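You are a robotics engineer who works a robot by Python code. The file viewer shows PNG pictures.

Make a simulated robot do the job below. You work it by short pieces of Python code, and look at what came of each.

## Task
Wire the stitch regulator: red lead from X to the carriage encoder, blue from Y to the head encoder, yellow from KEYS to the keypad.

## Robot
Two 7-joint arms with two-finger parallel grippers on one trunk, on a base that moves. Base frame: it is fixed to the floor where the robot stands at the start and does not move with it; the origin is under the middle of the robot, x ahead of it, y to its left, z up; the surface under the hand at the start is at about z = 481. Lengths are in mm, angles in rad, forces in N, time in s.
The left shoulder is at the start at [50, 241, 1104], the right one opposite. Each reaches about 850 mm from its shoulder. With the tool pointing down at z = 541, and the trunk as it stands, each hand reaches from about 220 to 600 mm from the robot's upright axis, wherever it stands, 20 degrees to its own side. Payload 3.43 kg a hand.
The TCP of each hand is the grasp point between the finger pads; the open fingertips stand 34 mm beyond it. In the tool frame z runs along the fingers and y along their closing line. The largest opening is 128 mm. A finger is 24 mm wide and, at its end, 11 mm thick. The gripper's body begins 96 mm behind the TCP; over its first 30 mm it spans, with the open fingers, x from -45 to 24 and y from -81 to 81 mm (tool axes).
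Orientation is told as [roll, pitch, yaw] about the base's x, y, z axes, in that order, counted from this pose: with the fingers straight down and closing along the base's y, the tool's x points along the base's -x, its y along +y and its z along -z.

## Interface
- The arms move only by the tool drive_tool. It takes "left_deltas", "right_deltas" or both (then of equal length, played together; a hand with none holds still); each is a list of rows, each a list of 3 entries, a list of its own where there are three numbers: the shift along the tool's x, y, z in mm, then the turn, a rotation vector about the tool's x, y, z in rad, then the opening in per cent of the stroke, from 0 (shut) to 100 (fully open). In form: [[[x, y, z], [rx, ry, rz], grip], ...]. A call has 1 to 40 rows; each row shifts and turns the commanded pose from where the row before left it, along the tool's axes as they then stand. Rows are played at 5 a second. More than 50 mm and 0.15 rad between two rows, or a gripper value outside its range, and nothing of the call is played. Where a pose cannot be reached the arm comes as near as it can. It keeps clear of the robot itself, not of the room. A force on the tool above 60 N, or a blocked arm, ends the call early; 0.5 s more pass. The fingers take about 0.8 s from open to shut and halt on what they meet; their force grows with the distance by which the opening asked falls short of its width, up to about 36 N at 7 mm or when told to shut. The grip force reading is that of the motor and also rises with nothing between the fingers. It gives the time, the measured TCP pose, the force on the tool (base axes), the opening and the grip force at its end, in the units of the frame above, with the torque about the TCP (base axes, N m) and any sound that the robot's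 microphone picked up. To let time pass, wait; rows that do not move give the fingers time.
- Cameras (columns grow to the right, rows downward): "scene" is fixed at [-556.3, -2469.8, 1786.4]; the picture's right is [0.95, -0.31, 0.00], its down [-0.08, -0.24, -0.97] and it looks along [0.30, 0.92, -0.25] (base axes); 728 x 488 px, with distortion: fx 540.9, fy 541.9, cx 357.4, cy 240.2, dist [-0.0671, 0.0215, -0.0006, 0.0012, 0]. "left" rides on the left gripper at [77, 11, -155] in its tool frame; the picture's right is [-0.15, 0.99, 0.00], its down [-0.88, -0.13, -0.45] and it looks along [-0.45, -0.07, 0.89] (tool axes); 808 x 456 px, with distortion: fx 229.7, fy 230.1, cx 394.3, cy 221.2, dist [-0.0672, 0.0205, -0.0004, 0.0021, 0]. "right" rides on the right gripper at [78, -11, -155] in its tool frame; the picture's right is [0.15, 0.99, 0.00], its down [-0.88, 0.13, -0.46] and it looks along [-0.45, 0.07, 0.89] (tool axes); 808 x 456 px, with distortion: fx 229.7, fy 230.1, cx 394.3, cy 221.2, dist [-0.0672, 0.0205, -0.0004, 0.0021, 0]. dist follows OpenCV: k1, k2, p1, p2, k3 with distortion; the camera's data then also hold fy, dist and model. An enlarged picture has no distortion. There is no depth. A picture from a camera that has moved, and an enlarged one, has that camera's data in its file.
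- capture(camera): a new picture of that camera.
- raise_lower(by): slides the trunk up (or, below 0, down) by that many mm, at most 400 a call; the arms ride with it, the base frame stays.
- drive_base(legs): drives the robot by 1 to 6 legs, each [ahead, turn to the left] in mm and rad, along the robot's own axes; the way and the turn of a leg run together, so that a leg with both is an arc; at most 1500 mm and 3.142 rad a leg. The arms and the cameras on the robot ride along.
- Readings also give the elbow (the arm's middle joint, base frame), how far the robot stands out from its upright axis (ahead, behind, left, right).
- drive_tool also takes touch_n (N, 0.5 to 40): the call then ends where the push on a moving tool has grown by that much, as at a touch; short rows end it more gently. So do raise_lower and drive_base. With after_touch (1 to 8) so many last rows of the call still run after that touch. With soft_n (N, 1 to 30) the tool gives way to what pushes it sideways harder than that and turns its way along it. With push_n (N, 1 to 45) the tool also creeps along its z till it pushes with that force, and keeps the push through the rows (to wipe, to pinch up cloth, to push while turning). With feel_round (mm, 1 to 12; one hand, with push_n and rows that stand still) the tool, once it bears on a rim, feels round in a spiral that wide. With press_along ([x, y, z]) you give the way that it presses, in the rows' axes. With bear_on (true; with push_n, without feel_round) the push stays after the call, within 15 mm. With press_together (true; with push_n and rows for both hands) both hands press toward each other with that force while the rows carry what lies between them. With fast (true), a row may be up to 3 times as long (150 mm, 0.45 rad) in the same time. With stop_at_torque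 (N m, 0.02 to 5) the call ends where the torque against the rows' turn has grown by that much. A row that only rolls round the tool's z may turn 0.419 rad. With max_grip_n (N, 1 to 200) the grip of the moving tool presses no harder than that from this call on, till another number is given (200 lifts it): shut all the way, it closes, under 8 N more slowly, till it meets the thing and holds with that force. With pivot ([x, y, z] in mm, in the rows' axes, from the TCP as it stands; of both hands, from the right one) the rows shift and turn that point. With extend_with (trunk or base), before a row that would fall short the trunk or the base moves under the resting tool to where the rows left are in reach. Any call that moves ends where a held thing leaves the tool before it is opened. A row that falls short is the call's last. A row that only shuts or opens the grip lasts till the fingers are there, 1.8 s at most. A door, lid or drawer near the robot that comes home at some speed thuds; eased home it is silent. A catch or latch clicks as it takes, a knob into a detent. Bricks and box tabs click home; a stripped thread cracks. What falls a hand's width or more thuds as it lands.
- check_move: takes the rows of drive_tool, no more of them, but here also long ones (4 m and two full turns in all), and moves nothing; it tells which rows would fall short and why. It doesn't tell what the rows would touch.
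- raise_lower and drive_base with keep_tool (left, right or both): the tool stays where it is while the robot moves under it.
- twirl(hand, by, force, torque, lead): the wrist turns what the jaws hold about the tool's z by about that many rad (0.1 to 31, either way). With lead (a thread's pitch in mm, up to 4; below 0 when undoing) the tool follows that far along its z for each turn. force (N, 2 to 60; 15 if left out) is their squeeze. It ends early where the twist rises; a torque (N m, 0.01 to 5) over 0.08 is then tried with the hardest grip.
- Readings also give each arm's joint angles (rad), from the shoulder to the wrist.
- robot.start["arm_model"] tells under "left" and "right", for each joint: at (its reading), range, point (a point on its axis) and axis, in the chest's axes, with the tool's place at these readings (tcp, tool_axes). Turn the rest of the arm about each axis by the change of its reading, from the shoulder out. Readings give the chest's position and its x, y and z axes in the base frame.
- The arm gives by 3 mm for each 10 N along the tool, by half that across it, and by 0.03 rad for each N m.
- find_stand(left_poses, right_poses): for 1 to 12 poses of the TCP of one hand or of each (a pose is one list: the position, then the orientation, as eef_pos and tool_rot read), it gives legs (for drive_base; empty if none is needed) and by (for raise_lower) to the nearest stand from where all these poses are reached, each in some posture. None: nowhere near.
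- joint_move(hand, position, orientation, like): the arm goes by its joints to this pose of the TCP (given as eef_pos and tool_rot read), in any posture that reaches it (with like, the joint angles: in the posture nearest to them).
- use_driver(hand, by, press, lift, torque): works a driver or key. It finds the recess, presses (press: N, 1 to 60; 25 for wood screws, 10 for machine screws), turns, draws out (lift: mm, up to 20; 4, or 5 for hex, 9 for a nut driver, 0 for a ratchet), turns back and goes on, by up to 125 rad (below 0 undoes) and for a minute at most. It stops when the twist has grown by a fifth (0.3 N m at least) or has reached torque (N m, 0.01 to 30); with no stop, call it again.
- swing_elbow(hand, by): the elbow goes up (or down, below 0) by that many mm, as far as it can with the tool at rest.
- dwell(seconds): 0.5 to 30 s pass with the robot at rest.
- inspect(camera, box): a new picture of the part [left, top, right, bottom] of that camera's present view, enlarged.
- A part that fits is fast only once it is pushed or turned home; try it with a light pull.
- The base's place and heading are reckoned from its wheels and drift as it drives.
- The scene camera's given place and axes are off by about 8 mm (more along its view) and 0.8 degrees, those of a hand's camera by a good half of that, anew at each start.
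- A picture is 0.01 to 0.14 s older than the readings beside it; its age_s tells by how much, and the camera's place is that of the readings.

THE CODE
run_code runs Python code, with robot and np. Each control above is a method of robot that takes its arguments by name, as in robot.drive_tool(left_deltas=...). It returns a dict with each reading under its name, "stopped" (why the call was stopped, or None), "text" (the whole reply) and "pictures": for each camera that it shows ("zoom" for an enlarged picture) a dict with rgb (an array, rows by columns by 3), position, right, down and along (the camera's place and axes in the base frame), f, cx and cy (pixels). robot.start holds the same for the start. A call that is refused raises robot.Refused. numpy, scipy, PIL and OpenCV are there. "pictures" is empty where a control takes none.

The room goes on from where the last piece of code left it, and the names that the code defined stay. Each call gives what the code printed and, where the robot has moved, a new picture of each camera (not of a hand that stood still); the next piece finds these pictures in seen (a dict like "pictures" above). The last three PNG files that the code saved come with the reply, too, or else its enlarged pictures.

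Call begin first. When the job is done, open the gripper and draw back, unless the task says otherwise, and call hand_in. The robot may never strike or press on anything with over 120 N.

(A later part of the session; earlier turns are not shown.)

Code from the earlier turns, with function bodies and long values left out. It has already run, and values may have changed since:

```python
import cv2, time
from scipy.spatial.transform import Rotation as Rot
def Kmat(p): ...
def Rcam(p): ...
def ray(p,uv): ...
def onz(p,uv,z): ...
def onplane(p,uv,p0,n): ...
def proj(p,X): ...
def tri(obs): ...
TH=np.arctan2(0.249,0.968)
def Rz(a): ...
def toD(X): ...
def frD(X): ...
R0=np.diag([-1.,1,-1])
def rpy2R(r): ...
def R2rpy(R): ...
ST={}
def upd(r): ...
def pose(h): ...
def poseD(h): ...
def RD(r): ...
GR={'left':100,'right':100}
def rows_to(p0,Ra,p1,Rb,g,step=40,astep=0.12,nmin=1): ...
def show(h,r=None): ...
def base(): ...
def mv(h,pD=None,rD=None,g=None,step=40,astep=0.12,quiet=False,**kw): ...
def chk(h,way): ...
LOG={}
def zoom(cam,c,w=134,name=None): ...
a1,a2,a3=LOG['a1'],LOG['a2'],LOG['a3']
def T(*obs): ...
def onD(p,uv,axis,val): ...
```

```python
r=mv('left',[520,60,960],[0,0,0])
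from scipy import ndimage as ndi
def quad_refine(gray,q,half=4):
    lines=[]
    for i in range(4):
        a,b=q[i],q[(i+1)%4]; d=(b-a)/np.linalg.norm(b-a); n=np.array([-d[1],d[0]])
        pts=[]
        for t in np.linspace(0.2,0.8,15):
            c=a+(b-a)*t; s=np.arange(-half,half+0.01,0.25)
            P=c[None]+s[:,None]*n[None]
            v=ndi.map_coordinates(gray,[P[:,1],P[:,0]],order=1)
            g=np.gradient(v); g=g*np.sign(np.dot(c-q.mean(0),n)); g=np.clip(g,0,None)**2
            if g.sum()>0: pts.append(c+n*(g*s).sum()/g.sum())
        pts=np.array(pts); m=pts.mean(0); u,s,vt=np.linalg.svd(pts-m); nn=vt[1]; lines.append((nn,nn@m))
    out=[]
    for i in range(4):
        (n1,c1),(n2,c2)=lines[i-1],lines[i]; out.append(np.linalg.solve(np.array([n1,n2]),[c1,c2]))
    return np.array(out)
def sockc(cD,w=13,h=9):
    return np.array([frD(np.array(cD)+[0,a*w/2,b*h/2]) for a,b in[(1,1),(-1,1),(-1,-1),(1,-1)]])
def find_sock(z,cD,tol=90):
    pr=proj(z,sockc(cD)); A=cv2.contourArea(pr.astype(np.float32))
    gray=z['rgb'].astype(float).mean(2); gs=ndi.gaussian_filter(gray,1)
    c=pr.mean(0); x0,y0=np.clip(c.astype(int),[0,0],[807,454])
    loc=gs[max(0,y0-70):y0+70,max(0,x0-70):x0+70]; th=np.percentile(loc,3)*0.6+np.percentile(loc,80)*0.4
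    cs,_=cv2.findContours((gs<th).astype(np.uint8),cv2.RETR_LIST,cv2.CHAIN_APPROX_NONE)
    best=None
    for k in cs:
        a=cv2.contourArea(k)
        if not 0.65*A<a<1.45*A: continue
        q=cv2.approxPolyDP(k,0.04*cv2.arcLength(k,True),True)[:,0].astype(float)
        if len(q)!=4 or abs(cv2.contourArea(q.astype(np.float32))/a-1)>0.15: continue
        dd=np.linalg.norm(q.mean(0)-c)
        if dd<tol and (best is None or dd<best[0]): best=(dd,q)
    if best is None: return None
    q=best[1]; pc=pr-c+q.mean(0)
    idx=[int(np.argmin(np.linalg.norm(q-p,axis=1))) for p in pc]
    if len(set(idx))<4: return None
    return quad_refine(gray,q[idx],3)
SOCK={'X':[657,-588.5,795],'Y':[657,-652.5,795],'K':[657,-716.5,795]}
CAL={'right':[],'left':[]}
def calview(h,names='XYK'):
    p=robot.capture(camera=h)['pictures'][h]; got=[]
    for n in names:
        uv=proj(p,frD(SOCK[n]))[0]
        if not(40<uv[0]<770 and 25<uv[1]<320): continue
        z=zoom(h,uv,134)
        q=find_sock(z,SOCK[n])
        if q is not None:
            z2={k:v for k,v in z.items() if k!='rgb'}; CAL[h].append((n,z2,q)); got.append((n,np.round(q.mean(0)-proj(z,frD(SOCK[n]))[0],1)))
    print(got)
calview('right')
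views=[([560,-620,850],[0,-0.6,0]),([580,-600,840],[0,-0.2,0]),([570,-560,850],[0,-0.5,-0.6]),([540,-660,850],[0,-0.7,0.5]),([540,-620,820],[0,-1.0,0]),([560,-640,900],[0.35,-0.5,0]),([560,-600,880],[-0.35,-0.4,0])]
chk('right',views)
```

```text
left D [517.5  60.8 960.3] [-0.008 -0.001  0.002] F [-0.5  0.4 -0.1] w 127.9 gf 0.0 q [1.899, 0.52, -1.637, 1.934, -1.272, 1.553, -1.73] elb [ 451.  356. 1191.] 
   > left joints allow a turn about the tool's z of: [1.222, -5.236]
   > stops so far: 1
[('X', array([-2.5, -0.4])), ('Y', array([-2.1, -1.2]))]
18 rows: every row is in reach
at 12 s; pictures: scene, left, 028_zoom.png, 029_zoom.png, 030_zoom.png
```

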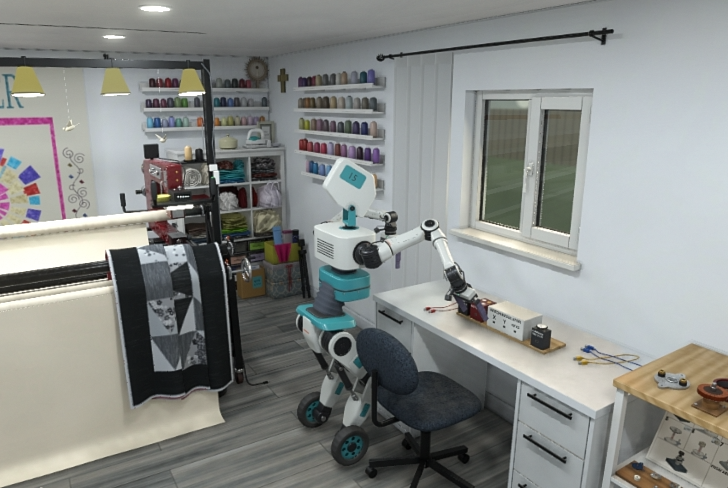

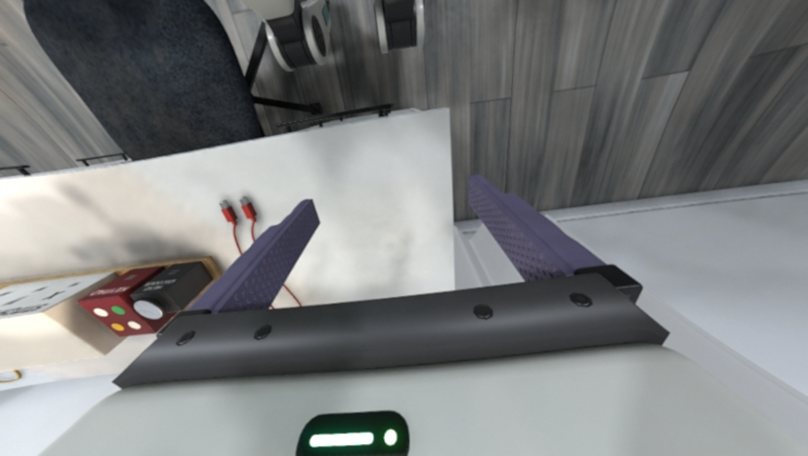

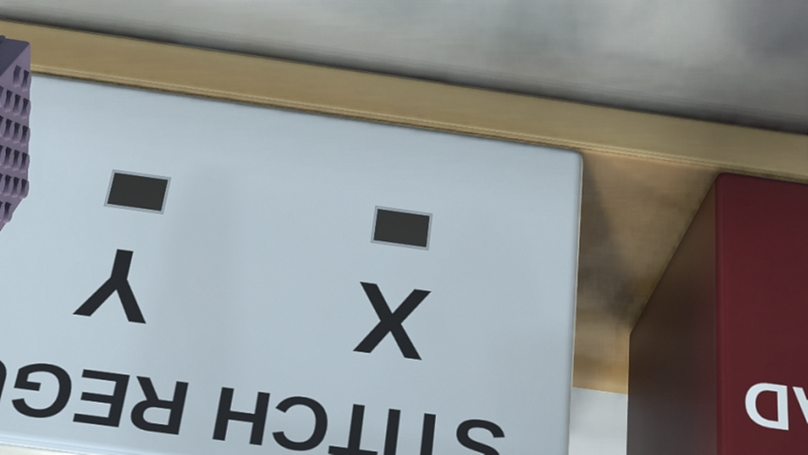

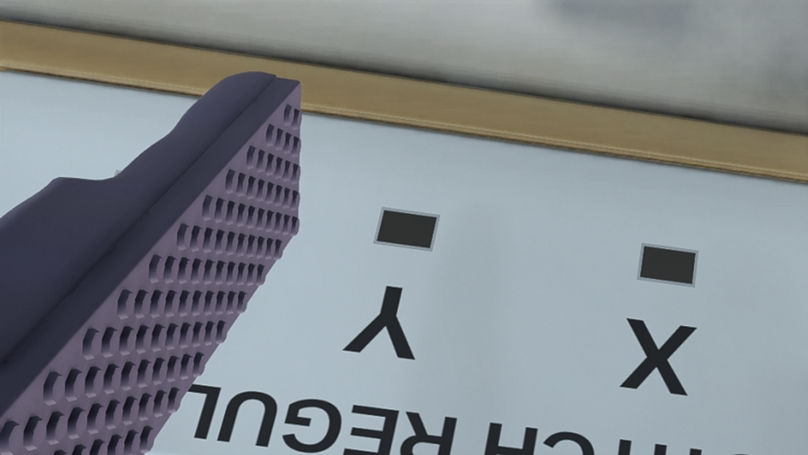

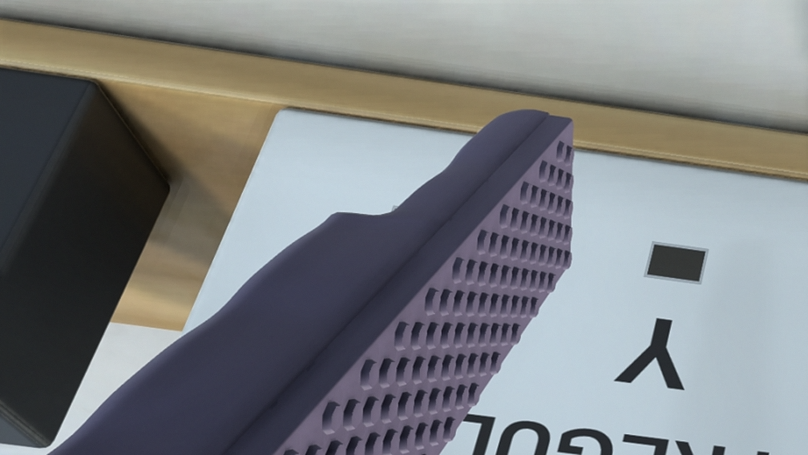

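```python
views[2]=([552,-560,850],[0,-0.5,-0.6])
for pD,rD in views:
    r=mv('right',pD,rD,quiet=True); upd(robot.dwell(seconds=0.5)); show('right'); calview('right')
base()
```

```text
right D [ 559.6 -619.8  850.4] [-0.    -0.6   -0.003] F [0.2 0.7 0.2] w 128.2 gf 0.1 q [1.866, 0.241, 1.983, 1.681, 1.915, 1.286, 1.105] elb [ 470. -355. 1184.] 
[('X', array([-6.9, -9.5])), ('Y', array([ -7.6, -11.2]))]
right D [ 579.9 -599.5  839.9] [-0.001 -0.2   -0.002] F [ 0.2 -0.7  0. ] w 128.2 gf 0.0 q [1.745, 0.099, 1.876, 1.421, 1.55, 1.269, 1.614] elb [ 486. -313. 1151.] 
[('X', array([-4.1,  0.9])), ('Y', array([-2.8,  0.9]))]
right D [ 553.3 -560.2  851.1] [-0.003 -0.5   -0.592] F [-0.7  0.3 -0.3] w 128.2 gf 0.2 q [1.84, -0.194, 1.976, 1.986, 2.0, 0.99, 1.747] elb [ 479. -221. 1182.] 
[('X', array([ 1.1, -5.3])), ('Y', array([ 1.6, -5.6])), ('K', array([ 1.9, -6.2]))]
right D [ 538.2 -661.6  848.7] [ 0.002 -0.701  0.498] F [-0.2  0.8 -0.3] w 128.2 gf 0.1 q [1.71, 0.59, 1.939, 1.19, 1.829, 1.663, 0.855] elb [ 427. -452. 1128.] 
[('X', array([ -3.4, -12.4])), ('Y', array([ -6.1, -16.3])), ('K', array([ -8.8, -20.9]))]
right D [ 543.  -618.9  819.4] [-0.001 -0.996  0.001] F [-0.9 -0.5 -0.4] w 128.2 gf 0.0 q [1.799, 0.485, 2.208, 1.751, 2.257, 1.518, 0.661] elb [ 441. -421. 1154.] 
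[('X', array([ -4.9, -12.5])), ('Y', array([ -7. , -15.5]))]
right D [ 558.3 -639.2  901.5] [ 0.349 -0.505 -0.003] F [0.2 0.7 0.1] w 128.2 gf 0.0 q [1.85, 0.503, 1.866, 1.168, 1.634, 1.674, 1.429] elb [ 434. -430. 1174.] 
[('X', array([-7.9, -2.7])), ('Y', array([-10.4,  -3.9])), ('K', array([-12.8,  -5.6]))]
right D [ 560.1 -600.9  879.7] [-0.347 -0.4    0.   ] F [ 0.6  0.2 -0.6] w 128.2 gf 0.1 q [1.745, -0.178, 1.803, 1.888, 1.95, 1.051, 1.346] elb [ 487. -228. 1158.] 
[('X', array([1. , 2.1])), ('Y', array([1.9, 1.6])), ('K', array([3.2, 1.6]))]
base D [134.9 -22.    0. ] -0.001 chest [ 133.4  -20.1 1105.3] [-275.0, 126.0] [462.0, 280.0, 434.0, 660.0]
at 27 s; pictures: scene, right, 072_zoom.png, 073_zoom.png, 074_zoom.png
```

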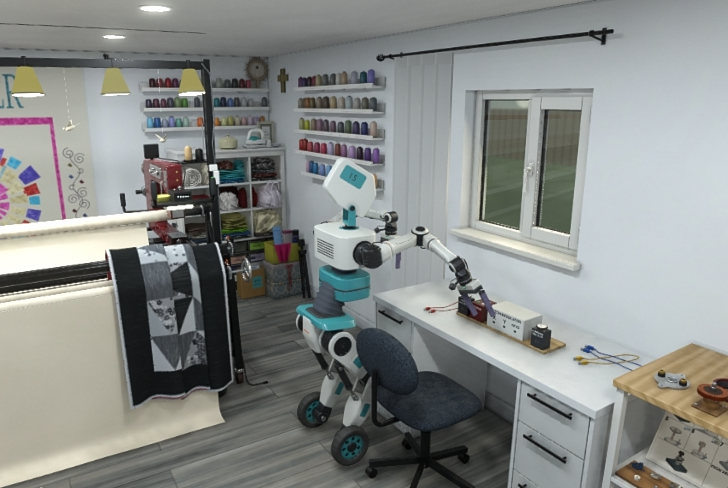

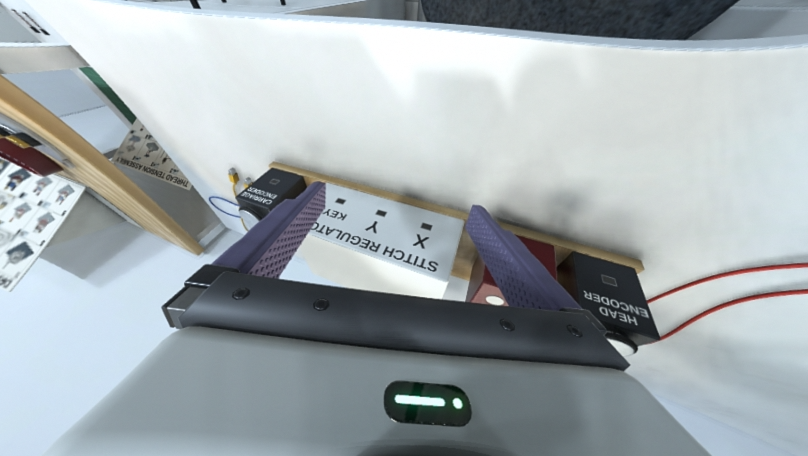

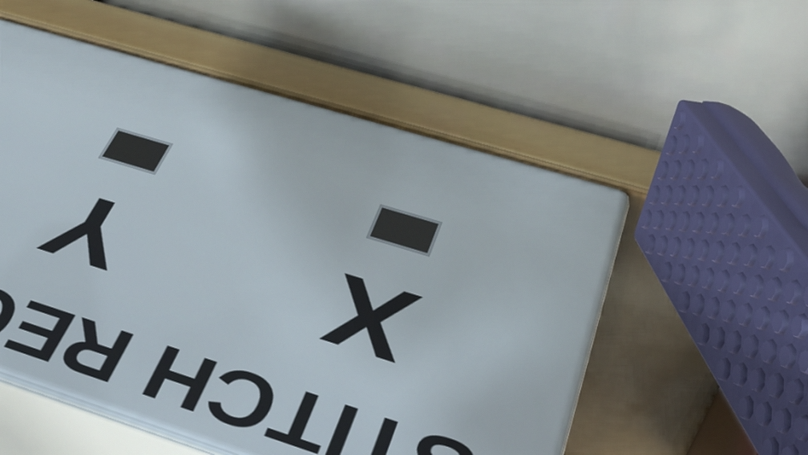

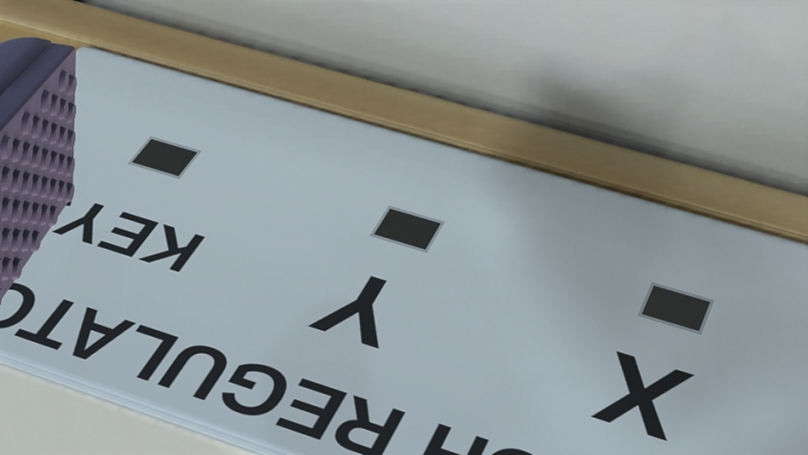

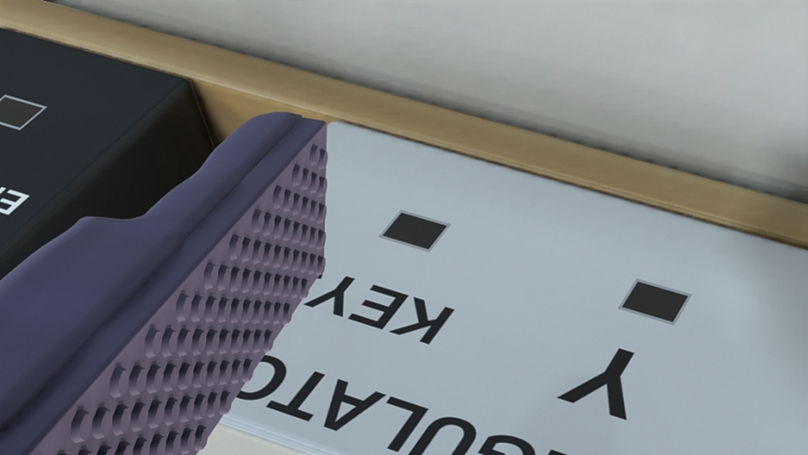

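```python
from scipy.optimize import least_squares
CORR={'right':np.zeros(6),'left':np.zeros(6),'scene':np.zeros(6)}
def fix(p,c=None,cam=None):
    c=CORR[cam or p['cam']] if c is None else c
    Rc=Rcam(p); q=dict(p); q['position']=np.array(p['position'])+Rc.T@c[:3]
    Rn=Rot.from_rotvec(c[3:]).as_matrix()@Rc; q['right'],q['down'],q['along']=Rn; return q
def sockmodel(x,n):
    c=np.array(x[:3]); yaw,sp,w,hh=x[3:7]; k='XYK'.index(n)
    return np.array([frD(c+Rz(yaw)@np.array([0,-sp*k+a*w/2,b*hh/2])) for a,b in[(1,1),(-1,1),(-1,-1),(1,-1)]])
def solve_cal(h,x0):
    def res(x):
        o=[(proj(fix(z,x[7:]),sockmodel(x,n))-q).ravel()/3 for n,z,q in CAL[h]]
        return np.concatenate(o+[x[7:10]/3,x[10:]/0.005])
    s=least_squares(res,np.r_[x0,np.zeros(6)],x_scale=[1,1,1,.01,1,1,1,1,1,1,.01,.01,.01])
    cov=np.linalg.inv(s.jac.T@s.jac)
    print('sock',s.x[:7],'cam',s.x[7:10],s.x[10:]*1000,'rms px',np.sqrt(np.mean((s.fun[:-6]*3)**2)),'\nsd',np.sqrt(np.diag(cov)))
    return s
s=solve_cal('right',[657,-588.5,795,0,64,13,9])
print((s.fun[:-6]*3).reshape(-1,4,2).mean(1).T)
CORR['right']=s.x[7:]; SM=s.x[:7]
z=CAL['right'][0][1]; p,R=z['tool']; zf=fix(z); print(R.T@(z['position']-p),R.T@(zf['position']-p))
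```

```text
sock [ 659.617 -589.303  788.79     0.002   65.5     13.154    9.122] cam [-0.139 -0.8   -1.805] [-6.573 -0.443  6.486] rms px 2.1289955379741445 
sd [0.313 0.484 0.504 0.004 0.255 0.159 0.18  0.996 0.904 0.96  0.003 0.003 0.002]
[[ 1.154  0.515  1.53   2.823 -1.842 -0.373  0.053 -0.264 -0.537 -3.163 -2.106 -1.211  2.323  3.018 -2.719 -1.64  -0.725  0.978  1.213  1.022]
 [-3.877 -4.692  2.949  2.865 -2.517 -4.063  0.698  0.836  1.223  2.4    2.426  2.58  -0.761 -0.21   2.647  1.74   1.071 -1.518 -1.767 -2.313]]
[  75.702  -10.473 -154.547] [  77.2    -10.84  -155.786]
at 27 s; pictures: none, as the robot has not moved
```

```python
def look(h,XD,w=134,name=None):
    p=robot.capture(camera=h)['pictures'][h]
    uv=proj(fix(p,cam=h),frD(XD))[0]
    return zoom(h,uv,w,name)
r=mv('right',[540,-400,900],[0,-0.5,0])
r=mv('right',[505,-240,800],[0,-0.75,0]); upd(robot.dwell(seconds=0.5))
z=look('right',[560,-235,750],110,'b1')
r=mv('right',[590,-240,830],[0,0,0]); upd(robot.dwell(seconds=0.5))
z=look('right',[565,-235,750],110,'b2')
```

```text
right D [ 539.4 -400.2  899.8] [-0.005 -0.498  0.   ] F [ 0.4  0.2 -0.1] w 128.2 gf 0.1 q [2.424, -0.281, 2.375, 2.318, 1.799, 0.831, 1.155] elb [ 393. -192. 1321.] 
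   > right joints allow a turn about the tool's z of: [1.92, 0.0]
   > stops so far: 1
right D [ 531.9 -357.9  874.3] [-0.001 -0.565 -0.001] F [ 0.1 -0.3  0.5] w 128.2 gf 0.0 q [2.431, -0.284, 2.56, 2.45, 2.166, 0.801, 0.874] elb [ 394. -190. 1322.] 
   > right hand out of reach, approached as far as the arm can: row 2 (row 2: the arm would meet the robot's body; short by 26.0 mm and 0.035 rad)
   > right joints allow a turn about the tool's z of: [2.094, 0.0]
   > stops so far: 1
right D [ 532.3 -358.1  874.5] [ 0.001 -0.565 -0.002] F [-0.5  0.5  0.7] w 128.2 gf 0.0 q [2.431, -0.283, 2.559, 2.449, 2.162, 0.801, 0.878] elb [ 394. -190. 1322.] 
   > right hand out of reach, approached as far as the arm can: row 1 (row 1: the arm would meet the robot's body; short by 27.0 mm and 0.105 rad)
   > right joints allow a turn about the tool's z of: [2.094, 0.0]
   > stops so far: 1
at 31 s; pictures: scene, right, 080_zoom.png, 084_zoom.png
```

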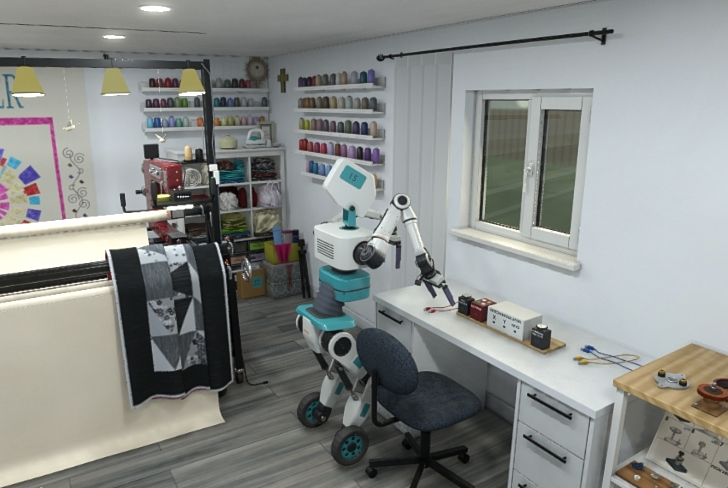

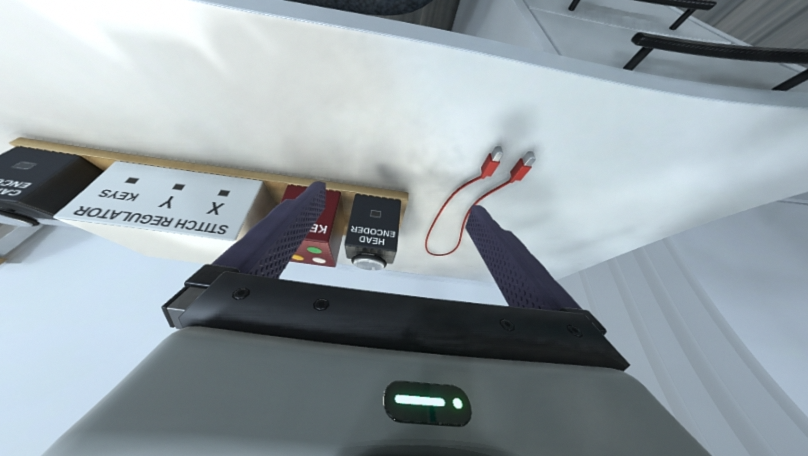

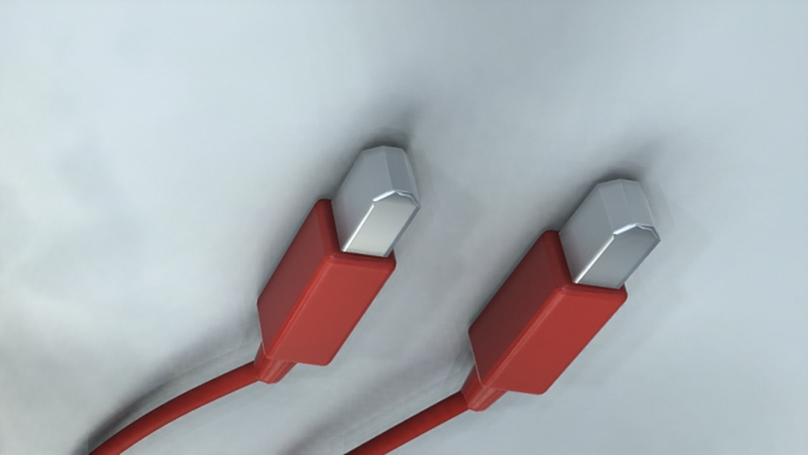

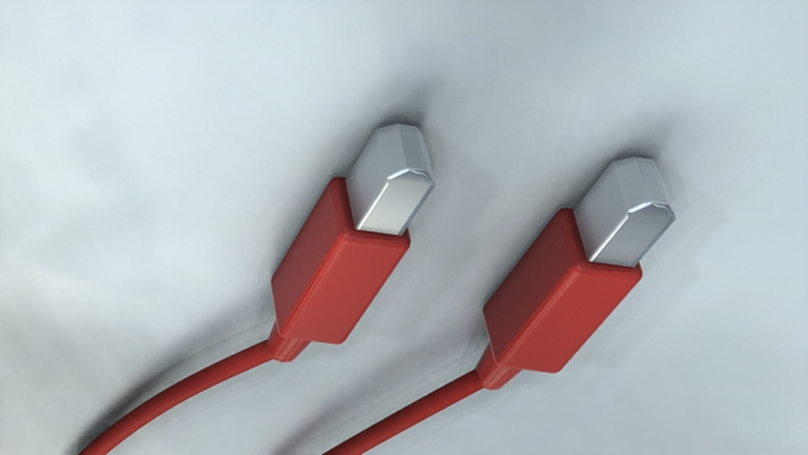

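```python
A2,B1=fix(LOG['a2']),fix(LOG['b1'])
for n,(u2,u1) in dict(tf_r=((350,220),(333,253)),tf_l=((395,225),(396,260)),tr_r=((198,293),(272,358)),tr_l=((250,303),(327,364)),bf_r=((312,160),(320,200)),br_r=((168,238),(257,303)),
   nose_sh_top_r=((415,177),(373,202)),nose_sh_bot_r=((385,126),(362,151)),nose_sh_top_l=((458,184),(419,205)),tip_top_r=((440,171),(391,192)),tip_bot_r=((411,123),(381,146)),tip_top_l=((456,173),(409,195)),
   Btf_r=((553,246),(571,286)),Btf_l=((599,255),(628,293)),Btr_r=((388,320),(483,386)),Btr_l=((442,329),(541,395))).items():
    print(n,T((A2,u2),(B1,u1)))
AM=robot.start['arm_model']
def fk(h,q,full=False):
    m=AM[h]; R=np.eye(3); t=np.zeros(3); pts=[];axs=[]
    for i in range(7):
        a=np.array(m['axis'][i]);a=a/np.linalg.norm(a);p=np.array(m['point'][i])
        pts.append(R@p+t);axs.append(R@a)
        Ri=Rot.from_rotvec(a*(q[i]-m['at'][i])).as_matrix()
        t=t+R@(p-Ri@p); R=R@Ri
    P=R@np.array(m['tcp'])+t; Rt=R@np.array(m['tool_axes']).T
    return (P,Rt,np.array(pts),np.array(axs)) if full else (P,Rt)
def chest():
    return np.array(ST['chest position']),np.array(ST['chest axes']).T
c,Rc=chest(); P,Rt=fk('right',ST['right_joint angles']); print(c+Rc@P,ST['right_eef_pos'],R2rpy(Rc@Rt),ST['right_tool_rot'],ST['chest axes'])
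```

```text
tf_r (array([ 560.324, -247.286,  757.249]), array([0.371, 0.371]))
tf_l (array([ 561.594, -235.426,  755.181]), array([0.468, 0.468]))
tr_r (array([ 588.083, -244.129,  754.44 ]), array([0.162, 0.162]))
tr_l (array([ 586.855, -234.674,  755.597]), array([0.523, 0.523]))
bf_r (array([ 561.069, -247.048,  743.212]), array([0.055, 0.055]))
br_r (array([ 587.185, -245.891,  741.982]), array([0.114, 0.114]))
nose_sh_top_r (array([ 551.103, -244.776,  754.327]), array([0.151, 0.151]))
nose_sh_bot_r (array([ 550.573, -245.208,  743.056]), array([0.208, 0.208]))
nose_sh_top_l (array([ 550.081, -237.836,  755.029]), array([0.454, 0.454]))
tip_top_r (array([ 548.622, -243.16 ,  754.506]), array([0.242, 0.242]))
tip_bot_r (array([ 548.459, -243.18 ,  743.77 ]), array([0.171, 0.171]))
tip_top_l (array([ 548.562, -240.162,  754.508]), array([0.184, 0.184]))
Btf_r (array([ 560.296, -205.58 ,  755.84 ]), array([0.201, 0.201]))
Btf_l (array([ 560.495, -195.466,  755.578]), array([0.511, 0.511]))
Btr_r (array([ 586.259, -205.423,  755.318]), array([0.266, 0.266]))
Btr_l (array([ 585.487, -195.06 ,  756.159]), array([0.294, 0.294]))
[ 604.51  -213.369  874.433] [604.7, -214.2, 874.4] [ 0.001 -0.563  0.249] [0.001, -0.565, 0.25] [[0.9699, 0.2435, 0.0], [-0.2435, 0.9699, 0.0], [0.0, 0.0, 1.0]]
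at 31 s; pictures: none, as the robot has not moved
```

```python
def lims(h):
    L=np.array(AM[h]['range'],float).copy(); L[1,0]=-0.2; return L
def ik1(h,P,R,q0,w=0.0,qref=None,iters=60):
    L=lims(h); q=np.array(q0,float); mid=L.mean(1); half=(L[:,1]-L[:,0])/2
    for it in range(iters):
        p,Rt,pts,ax=fk(h,q,True)
        e=np.r_[(P-p)/300,Rot.from_matrix(R@Rt.T).as_rotvec()]
        J=np.vstack([np.cross(ax,p-pts).T/300,ax.T])
        Jp=J.T@np.linalg.inv(J@J.T+1e-3*np.eye(6))
        dq=Jp@e
        if w and it<iters-10: dq+=(np.eye(7)-Jp@J)@(-w*((q-mid)/half)**5)
        m=np.abs(dq).max(); dq*=min(1,0.4/max(m,1e-9))
        q=np.clip(q+dq,L[:,0]+0.02,L[:,1]-0.02)
        if not w and np.abs(e).max()<1e-4: break
    p,Rt,pts,ax=fk(h,q,True)
    err=np.linalg.norm(P-p)+300*np.linalg.norm(Rot.from_matrix(R@Rt.T).as_rotvec())
    return q,err,pts
def tochest(pD,rD,stand=None):
    if stand is None: c,Rc=chest()
    else: c=frD([stand[0],stand[1],stand[3] if len(stand)>3 else 1104]); Rc=Rz(TH+stand[2])
    R=RD(rD) if np.ndim(rD)==1 else Rz(TH)@rD
    return Rc.T@(frD(pD)-c),Rc.T@R,c,Rc
rng=np.random.default_rng(0)
def ik(h,pD,rD,n=14,stand=None,pr=True):
    P,R,c,Rc=tochest(pD,rD,stand); L=lims(h); out=[]
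    for i in range(n):
        q0=ST[h+'_joint angles'] if i==0 else rng.uniform(L[:,0],L[:,1])
        q,err,pts=ik1(h,P,R,q0,0.5,iters=45)
        if err<2:
            mg=np.minimum(q-L[:,0],L[:,1]-q); mg[3]=min(L[3,1]-q[3],q[3]); 
            if not any(np.abs(q-o[1]).max()<0.35 for o in out): out.append((mg.min(),q,toD(c+Rc@pts[3])))
    out.sort(key=lambda a:-a[0])
    if pr:
        print(h,pD,rD if np.ndim(rD)==1 else R2rpy(rD))
        for m,q,e in out[:4]: print('  m%.2f'%m,np.round(q,2),np.round(e))
    return out
t=time.time()
ik('right',[574,-241,783],[0,0,0]); ik('right',[574,-241,783],[0,0,np.pi]); ik('right',[574,-270,783],[0.87,0,0]); ik('right',[574,-210,783],[-0.87,0,0]);ik('right',[630,-589,817],[0,-0.2,0]);ik('right',[570,-560,783],[0.87,0,0]);ik('right',[570,-560,783],[-0.87,0,0])
print(time.time()-t)
```

```text
right [574, -241, 783] [0, 0, 0]
  m0.60 [ 1.43  0.84 -1.67  1.84 -1.71  1.4  -2.13] [ 401. -481. 1072.]
  m0.02 [-1.13  2.54  0.69  1.84  1.81 -0.9   0.98] [ 426. -429. 1202.]
right [574, -241, 783] [0, 0, 3.141592653589793]
  m0.61 [ 1.44  0.84 -1.68  1.84 -1.71  1.4   1.01] [ 401. -481. 1073.]
  m0.57 [ 1.39  0.84 -1.61  1.84  1.4  -1.43 -2.13] [ 399. -481. 1063.]
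right [574, -270, 783] [0.87, 0, 0]
  m0.72 [ 0.76  1.12 -1.02  1.54  2.14 -1.17  0.07] [ 293. -533. 1002.]
  m0.62 [ 0.45  0.95 -0.5   1.54  1.87 -1.39  0.17] [ 279. -508.  941.]
  m0.13 [ 1.76 -0.07  2.42  1.54  1.5   1.61  1.79] [ 491. -255. 1147.]
  m0.05 [ 0.4   0.89 -0.4   1.54 -1.34  1.45 -2.95] [ 277. -499.  927.]
right [574, -210, 783] [-0.87, 0, 0]
  m0.18 [ 1.59  0.07 -2.17  1.44 -1.65  1.83 -1.78] [ 494. -268. 1100.]
  m0.14 [ 1.57  0.08 -2.13  1.44  1.46 -1.86  1.36] [ 493. -273. 1092.]
right [630, -589, 817] [0, -0.2, 0]
  m0.72 [ 1.24  1.27 -1.3   1.24  1.51 -1.29 -0.06] [ 286. -553. 1074.]
  m0.58 [ 0.89  1.21 -0.78  1.24  1.33 -1.43 -0.08] [ 286. -547. 1037.]
  m0.30 [1.64 0.1  1.86 1.24 1.6  1.27 1.78] [ 489. -313. 1120.]
  m0.29 [ 1.61  0.09  1.82  1.24 -1.49 -1.3  -1.36] [ 490. -311. 1111.]
right [570, -560, 783] [0.87, 0, 0]
right [570, -560, 783] [-0.87, 0, 0]
  m0.36 [ 1.52  1.04 -2.06  1.67 -2.31  1.65 -2.33] [ 352. -521. 1086.]
  m0.30 [ 0.34  0.1   0.27  1.67 -0.83 -1.65 -0.53] [ 304. -298.  821.]
  m0.23 [ 1.71  0.97 -2.33  1.67  0.94 -1.55  0.89] [ 369. -510. 1116.]
  m0.19 [ 1.    1.08 -1.36  1.67  0.56 -1.82  0.61] [ 322. -526. 1020.]
3.419721841812134
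at 31 s; pictures: none, as the robot has not moved
```

```python
def iknear(h,pD,rD,q0,stand=None,w=0.5):
    P,R,c,Rc=tochest(pD,rD,stand); q,err,pts=ik1(h,P,R,q0,w,iters=40); return q,err,toD(c+Rc@pts[3])
def jm(h,pD,rD,like):
    q,err,e=iknear(h,pD,rD,like); print('like',q,err,e)
    R=RD(rD) if np.ndim(rD)==1 else Rz(TH)@rD
    r=upd(robot.joint_move(hand=h,position=[float(a) for a in frD(pD)],orientation=[float(a) for a in R2rpy(R)],like=[float(a) for a in q])); show(h,r); return r
r=mv('right',[520,-480,990],[0,-0.3,0])
QF=[1.39,0.84,-1.61,1.84,1.4,-1.43,1.0]
try: r=jm('right',[540,-380,980],[0,0,0],QF)
except robot.Refused as e: print('refused',e)
```

```text
right D [ 517.5 -480.2  988.3] [ 0.003 -0.303 -0.001] F [-0.5  0.6  0.3] w 128.2 gf 0.0 q [2.543, -0.168, 2.128, 2.004, 1.042, 0.99, 1.656] elb [ 363. -226. 1353.] 
   > right joints allow a turn about the tool's z of: [1.396, -5.236]
   > stops so far: 1
like [ 1.949  1.218 -1.661  1.878  1.777 -1.783  0.67 ] 6.873816735706857e-13 [ 298.772 -546.177 1148.981]
refused it found no way there; nothing moved
at 33 s; pictures: scene, right
```

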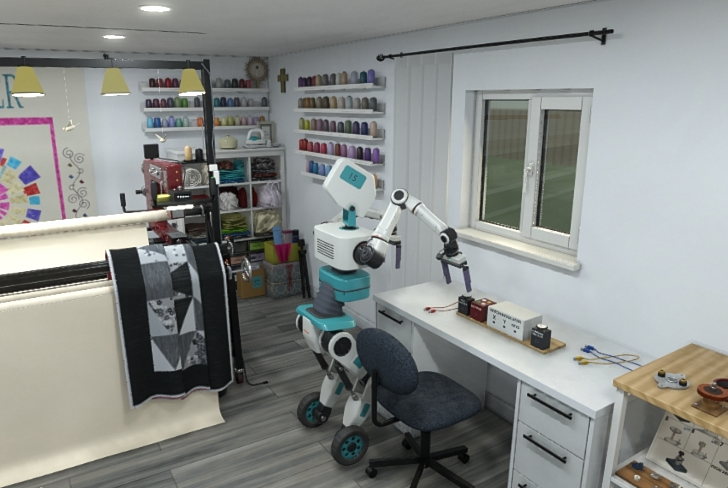

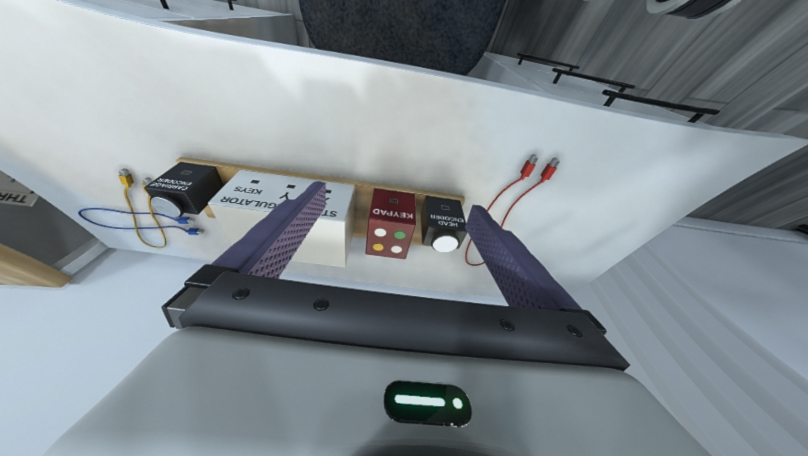

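```python
z=zoom('right',(140,210),150,'c1')
def pathinfo(h,qa,qb,n=20):
    c,Rc=chest(); P=[];E=[]
    for t in np.linspace(0,1,n):
        p,R,pts,ax=fk(h,np.array(qa)*(1-t)+np.array(qb)*t,True); P.append(toD(c+Rc@p));E.append(toD(c+Rc@pts[3]))
    P=np.array(P);E=np.array(E); d=P[-1]-P[0]; L=np.linalg.norm(d)
    tt=np.clip((P-P[0])@d/max(L*L,1e-6),0,1); dev=np.linalg.norm(P-P[0]-tt[:,None]*d,axis=1).max()
    return dict(dev=round(dev),sink=round(min(P[0,2],P[-1,2])-P[:,2].min()),Pmin=P.min(0).round(),Pmax=P.max(0).round(),Emin=E.min(0).round(),end=P[-1].round())
def qpose(h,q):
    c,Rc=chest(); p,R=fk(h,q); return toD(c+Rc@p),Rz(-TH)@Rc@R
qa=np.array(ST['right_joint angles']); qb=iknear('right',[540,-380,980],[0,0,0],QF)[0]
print(pathinfo('right',qa,qb))
for qm in ([1.1,0.3,0.2,1.5,1.4,0,1.2],[1.0,0.4,0.2,1.6,1.4,-0.3,1.2],[1.6,0.3,1.0,1.7,1.2,0.3,1.4],[1.2,0.7,-0.7,1.7,1.6,-0.8,1.0]):
    print(qm,pathinfo('right',qa,qm),pathinfo('right',qm,qb),sep='\n  ')
```

```text
{'dev': 833, 'sink': 0, 'Pmin': array([-106., -765.,  980.]), 'Pmax': array([ 621., -128., 1633.]), 'Emin': array([ 299., -546., 1149.]), 'end': array([ 540., -380.,  980.])}
[1.1, 0.3, 0.2, 1.5, 1.4, 0, 1.2]
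  {'dev': 433, 'sink': 2, 'Pmin': array([ 315., -789.,  987.]), 'Pmax': array([ 712., -478., 1499.]), 'Emin': array([ 366., -358.,  988.]), 'end': array([ 712., -478., 1443.])}
  {'dev': 323, 'sink': 0, 'Pmin': array([ 540., -478.,  980.]), 'Pmax': array([ 712., -127., 1493.]), 'Emin': array([ 299., -546.,  988.]), 'end': array([ 540., -380.,  980.])}
[1.0, 0.4, 0.2, 1.6, 1.4, -0.3, 1.2]
  {'dev': 484, 'sink': 5, 'Pmin': array([ 273., -794.,  984.]), 'Pmax': array([ 718., -429., 1511.]), 'Emin': array([ 366., -387.,  967.]), 'end': array([ 718., -429., 1412.])}
  {'dev': 274, 'sink': 0, 'Pmin': array([ 540., -429.,  980.]), 'Pmax': array([ 718., -142., 1432.]), 'Emin': array([ 299., -546.,  967.]), 'end': array([ 540., -380.,  980.])}
[1.6, 0.3, 1.0, 1.7, 1.2, 0.3, 1.4]
  {'dev': 174, 'sink': 10, 'Pmin': array([ 238., -813.,  979.]), 'Pmax': array([ 519., -480., 1344.]), 'Emin': array([ 366., -371., 1123.]), 'end': array([ 254., -800., 1344.])}
  {'dev': 581, 'sink': 0, 'Pmin': array([ 234., -800.,  980.]), 'Pmax': array([ 649., -166., 1672.]), 'Emin': array([ 299., -546., 1123.]), 'end': array([ 540., -380.,  980.])}
[1.2, 0.7, -0.7, 1.7, 1.6, -0.8, 1.0]
  {'dev': 698, 'sink': 0, 'Pmin': array([ 127., -776.,  989.]), 'Pmax': array([ 731.,  -99., 1656.]), 'Emin': array([ 366., -453., 1030.]), 'end': array([ 731.,  -99., 1170.])}
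  {'dev': 55, 'sink': 0, 'Pmin': array([ 540., -380.,  980.]), 'Pmax': array([ 731.,  -99., 1170.]), 'Emin': array([ 299., -546., 1030.]), 'end': array([ 540., -380.,  980.])}
at 33 s; pictures: 089_zoom.png
```

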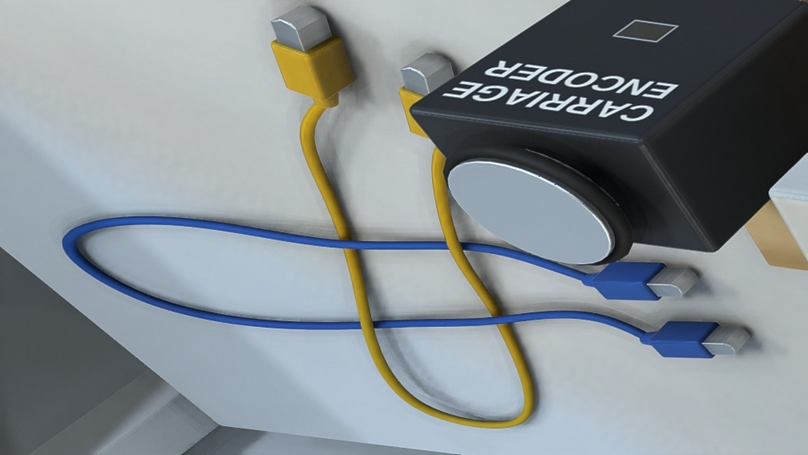

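```python
W=[qa,np.array([1.85,0.45,1.7,1.0,1.4,1.1,1.4]),np.array([1.45,0.75,1.0,0.6,1.45,0.5,1.3]),np.array([1.3,0.9,0.2,0.55,1.5,0,1.1]),np.array([1.45,1.0,-0.7,0.7,1.6,-0.5,0.9]),np.array([1.8,1.1,-1.4,1.2,1.7,-1.2,0.8]),qb]
for a,b in zip(W[:-1],W[1:]): print(pathinfo('right',a,b))
```

```text
{'dev': 29, 'sink': 0, 'Pmin': array([ 519., -796.,  948.]), 'Pmax': array([ 566., -480.,  989.]), 'Emin': array([ 366., -416., 1176.]), 'end': array([ 554., -796.,  948.])}
{'dev': 45, 'sink': 0, 'Pmin': array([ 484., -992.,  948.]), 'Pmax': array([ 554., -796., 1133.]), 'Emin': array([ 397., -486., 1089.]), 'end': array([ 506., -992., 1133.])}
{'dev': 55, 'sink': 0, 'Pmin': array([ 506., -992., 1133.]), 'Pmax': array([ 676., -908., 1262.]), 'Emin': array([ 369., -508., 1072.]), 'end': array([ 676., -908., 1254.])}
{'dev': 51, 'sink': 0, 'Pmin': array([ 676., -908., 1209.]), 'Pmax': array([ 834., -698., 1284.]), 'Emin': array([ 360., -516., 1072.]), 'end': array([ 834., -698., 1209.])}
{'dev': 52, 'sink': 0, 'Pmin': array([ 770., -698., 1087.]), 'Pmax': array([ 842., -471., 1210.]), 'Emin': array([ 335., -530., 1098.]), 'end': array([ 770., -471., 1087.])}
{'dev': 28, 'sink': 0, 'Pmin': array([ 540., -471.,  980.]), 'Pmax': array([ 770., -380., 1087.]), 'Emin': array([ 299., -546., 1143.]), 'end': array([ 540., -380.,  980.])}
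at 33 s; pictures: none, as the robot has not moved
```

```python
def jq(h,q):
    c,Rc=chest(); p,R=fk(h,q); R=Rot.from_matrix(Rc@R).as_matrix()
    r=upd(robot.joint_move(hand=h,position=[float(a) for a in c+Rc@p],orientation=[float(a) for a in R2rpy(R)],like=[float(a) for a in q])); show(h,r); return r
for q in W[1:]:
    try: r=jq('right',q)
    except robot.Refused as e: print('refused',e); break
    if r['stopped'] or np.abs(np.array(ST['right_joint angles'])-q).max()>0.7: print('differs'); break
base()
```

```text
right D [ 554.4 -795.   947.9] [-0.418 -0.11   0.288] F [ 0.4  0.6 -0.1] w 128.2 gf 0.0 q [1.845, 0.452, 1.698, 0.997, 1.405, 1.105, 1.403] elb [ 442. -417. 1176.] 
   > stops so far: 1
right D [ 506.5 -994.5 1133.7] [-1.376  0.967  0.159] F [0.4 0.9 0.2] w 128.2 gf 0.0 q [1.574, 0.712, 1.279, 0.583, 0.977, 0.398, 1.422] elb [ 403. -481. 1118.] 
   > stops so far: 1
right D [ 675.2 -908.2 1258.6] [ 2.22   0.904 -1.951] F [-0.2 -0.1 -0.6] w 128.2 gf 0.1 q [1.278, 0.915, 0.152, 0.557, 1.395, 0.021, 1.265] elb [ 365. -510. 1080.] 
   > stops so far: 1
right D [ 832.9 -700.2 1218.1] [ 1.58  -0.039 -1.739] F [0.6 0.3 0.3] w 128.2 gf 0.0 q [1.478, 1.009, -0.761, 0.695, 1.635, -0.489, 0.901] elb [ 357. -521. 1112.] 
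   > stops so far: 1
right D [ 768.8 -471.  1094.1] [ 0.699 -0.372 -0.838] F [-0.4 -0.7  0. ] w 128.2 gf 0.0 q [1.77, 1.1, -1.358, 1.203, 1.682, -1.208, 0.799] elb [ 336. -529. 1148.] 
   > stops so far: 1
right D [ 540.3 -381.5  989.8] [ 0.002 -0.003  0.003] F [ 0.2 -0.1  0.4] w 128.2 gf 0.1 q [1.911, 1.22, -1.609, 1.874, 1.77, -1.799, 0.668] elb [ 297. -546. 1153.] 
   > stops so far: 1
base D [134.9 -22.    0. ] -0.001 chest [ 134.2  -20.8 1111.9] [-285.0, 116.0] [456.0, 280.0, 435.0, 588.0]
at 45 s; pictures: scene, right
```

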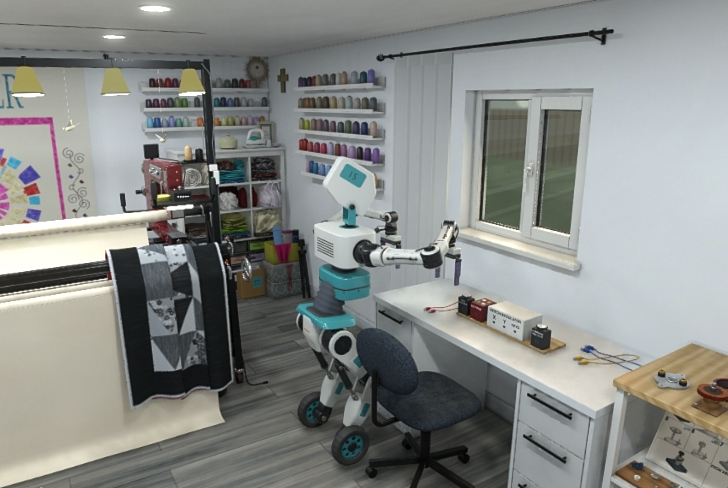

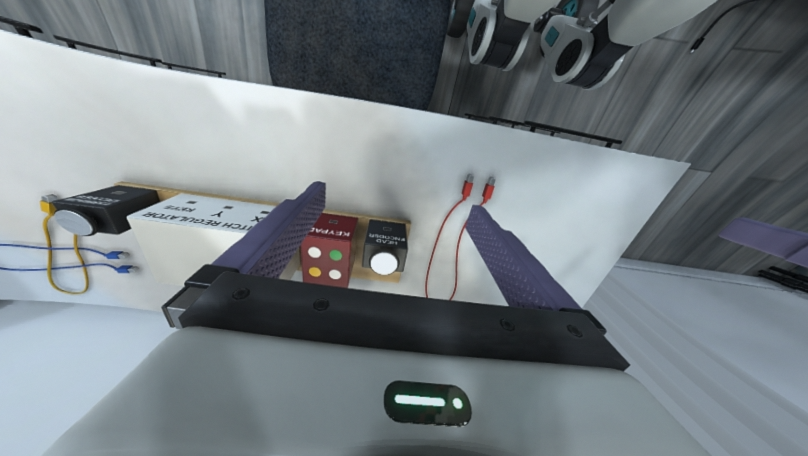

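```python
r=mv('right',[560,-320,800],[0,0,0],g=24)
r=mv('right',[560,-320,785],[0,0,0],step=10)
r=mv('right',[560,-320,768],[0,0,0],step=1.0,touch_n=2.5)
print(robot.dwell(seconds=0.5)['right_mean force'])
r=mv('right',[560,-320,815],[0,0,0])
r=mv('right',[575,-241,815],[0,0,0]); upd(robot.dwell(seconds=0.5)); show('right')
z=look('right',[570,-235,756],134,'d1')
```

```text
right D [ 560.4 -320.3  797.2] [-0.004  0.008 -0.006] F [-0.  -0.1 -0.2] w 31.2 gf 0.2 q [1.56, 1.058, -1.784, 1.894, 1.497, -1.368, 0.843] elb [ 349. -525. 1098.] 
   > right joints allow a turn about the tool's z of: [2.094, -3.84]
   > stops so far: 1
right D [ 558.8 -319.5  786.7] [-0.001 -0.007  0.002] F [-0.6 -0.3 -0.1] w 31.2 gf 0.0 q [1.534, 1.061, -1.791, 1.895, 1.466, -1.333, 0.841] elb [ 344. -524. 1092.] 
   > right joints allow a turn about the tool's z of: [2.094, -3.84]
   > stops so far: 1
right D [ 560.3 -319.8  774.3] [0.004 0.    0.004] F [ 0.1 -0.2  0.6] w 31.2 gf 0.2 q [1.508, 1.047, -1.796, 1.869, 1.459, -1.311, 0.831] elb [ 352. -520. 1088.] STOP stopped in row 15 (right hand): the force on the tool changed by as much as was asked; the commanded pose now lies on the row's line, as far along as the tool got
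   > right joints allow a turn about the tool's z of: [2.094, -3.84]
   > stops so far: 1
   > stopped in row 15 (right hand): the force on the tool changed by as much as was asked; the commanded pose now lies on the row's line, as far along as the tool got
[-0.12, -0.49, 0.38]
right D [ 559.4 -320.6  814.9] [ 0.001 -0.002 -0.004] F [0.9 0.1 0.3] w 31.2 gf 0.0 q [1.573, 1.068, -1.745, 1.906, 1.515, -1.408, 0.84] elb [ 348. -526. 1102.] 
   > right joints allow a turn about the tool's z of: [2.094, -3.84]
   > stops so far: 1
right D [ 575.6 -240.1  814.8] [-0.001 -0.002 -0.004] F [-0.3  1.2 -0.5] w 31.2 gf 0.1 q [1.578, 0.836, -1.745, 1.854, 1.527, -1.41, 1.019] elb [ 405. -480. 1102.] 
   > right joints allow a turn about the tool's z of: [1.92, -4.014]
   > stops so far: 1
right D [ 575.6 -240.4  814.3] [ 0.001 -0.002 -0.004] F [-0.1  0.5 -0.2] w 31.2 gf 0.0 q [1.576, 0.838, -1.744, 1.854, 1.527, -1.407, 1.018] elb [ 405. -480. 1102.]
at 54 s; pictures: scene, right, 105_zoom.png
```

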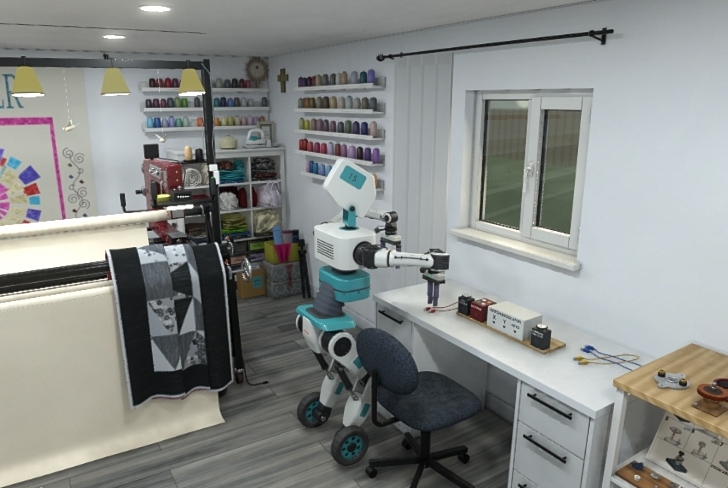

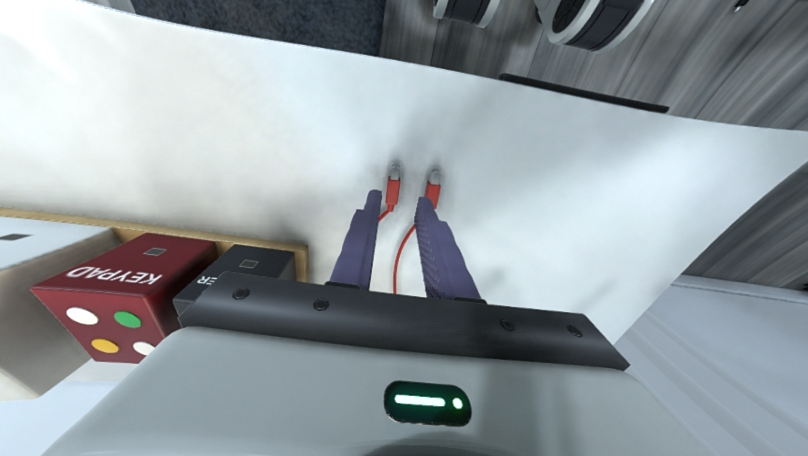

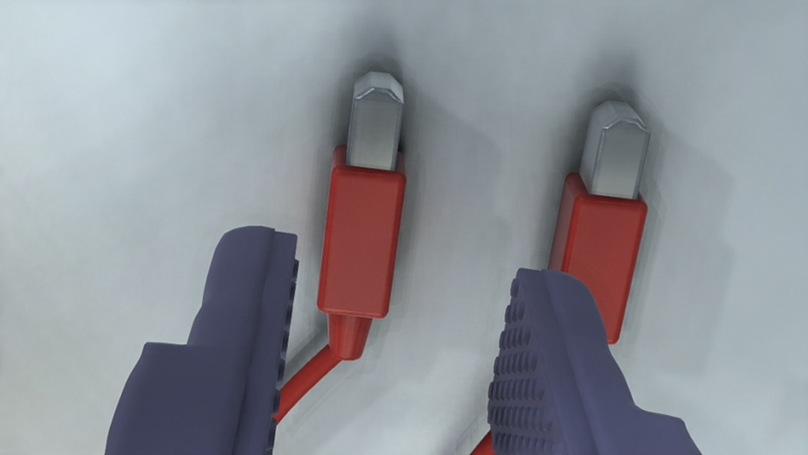

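```python
ZD=740.3
d1=fix(LOG['d1'])
for uv in [(331,166),(406,172),(388,319),(317,311)]: print(onD(d1,uv,2,ZD+14.5))
def intool(z,uv,zt=34):
    p,R=z['tool']; return R.T@(onplane(z,uv,p+R[:,2]*zt,R[:,2])-p)
for uv in [(297,234),(519,268),(489,400)]: print(intool(d1,uv))
def Rt(yaw=0,lean=(0,0)):
    # tool down with yaw, then leaned by a rotation vector about desk u,v axes
    return Rot.from_rotvec([lean[0],lean[1],0]).as_matrix()@Rz(yaw)@R0
def chk(h,way):
    p0,Ra=pose(h); rows=[]; ends=[]
    for pD,rD in way:
        p1=frD(pD);Rb=RD(rD) if np.ndim(rD)==1 else Rz(TH)@rD
        rows+=rows_to(p0,Ra,p1,Rb,GR[h],step=100,astep=0.3); p0,Ra=p1,Rb; ends.append(len(rows))
    r=robot.check_move(**{h+'_deltas':rows}); print(ends,'rows:',r['text'])
    return r
r=chk('right',[([575,-241,782],Rt()),([570,-260,810],Rt()),([555,-350,810],Rt(np.pi/2)),([560,-450,800],Rt(np.pi/2)),([534,-450,780],Rt(np.pi/2,(0,-0.9)))])
print(Rt(np.pi/2,(0,-0.9)))
```

```text
[ 561.694 -248.176  754.8  ]
[ 560.86  -235.904  754.8  ]
[ 587.012 -234.798  754.8  ]
[ 587.366 -247.085  754.8  ]
[ 10.504 -11.771  34.   ]
[10.303 21.659 34.   ]
[-11.924  21.423  34.   ]
[1, 2, 8, 10, 13] rows: every row is in reach
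[[-0.    -0.622  0.783]
 [-1.     0.     0.   ]
 [-0.    -0.783 -0.622]]
at 54 s; pictures: scene
```

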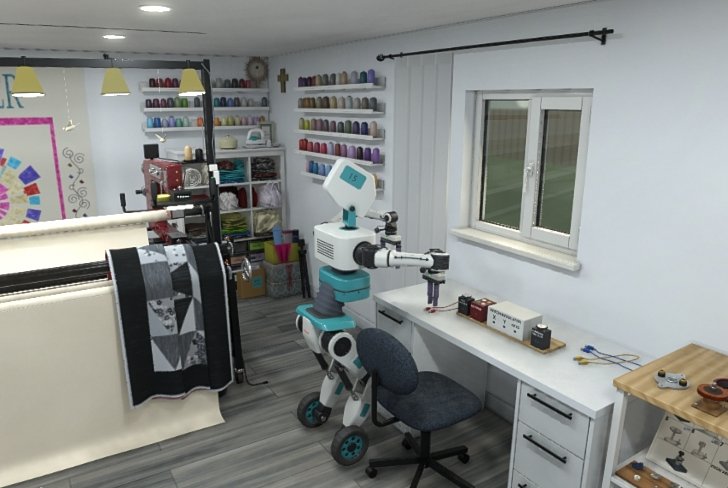

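```python
a1f=fix(LOG['a1'])
p=dict(seen['right']) if 'right' in seen else None
r=mv('right',[575,-241,830],[0,0,0],g=100,quiet=True); upd(robot.dwell(seconds=1))
z1=zoom('right',(325,195),110,'e1'); z2=zoom('right',(472,215),110,'e2')
r=mv('right',[575,-241,830],[0,0,0],g=6,quiet=True); upd(robot.dwell(seconds=1.5)); show('right')
z3=zoom('right',(400,205),110,'e3')
```

```text
right D [ 575.4 -240.5  830.1] [-0.003  0.002  0.002] F [-0.5  0.9 -0.5] w 6.8 gf 0.0 q [1.6, 0.845, -1.724, 1.864, 1.55, -1.442, 1.011] elb [ 400. -483. 1102.]
at 58 s; pictures: scene, right, 111_zoom.png, 112_zoom.png, 115_zoom.png
```

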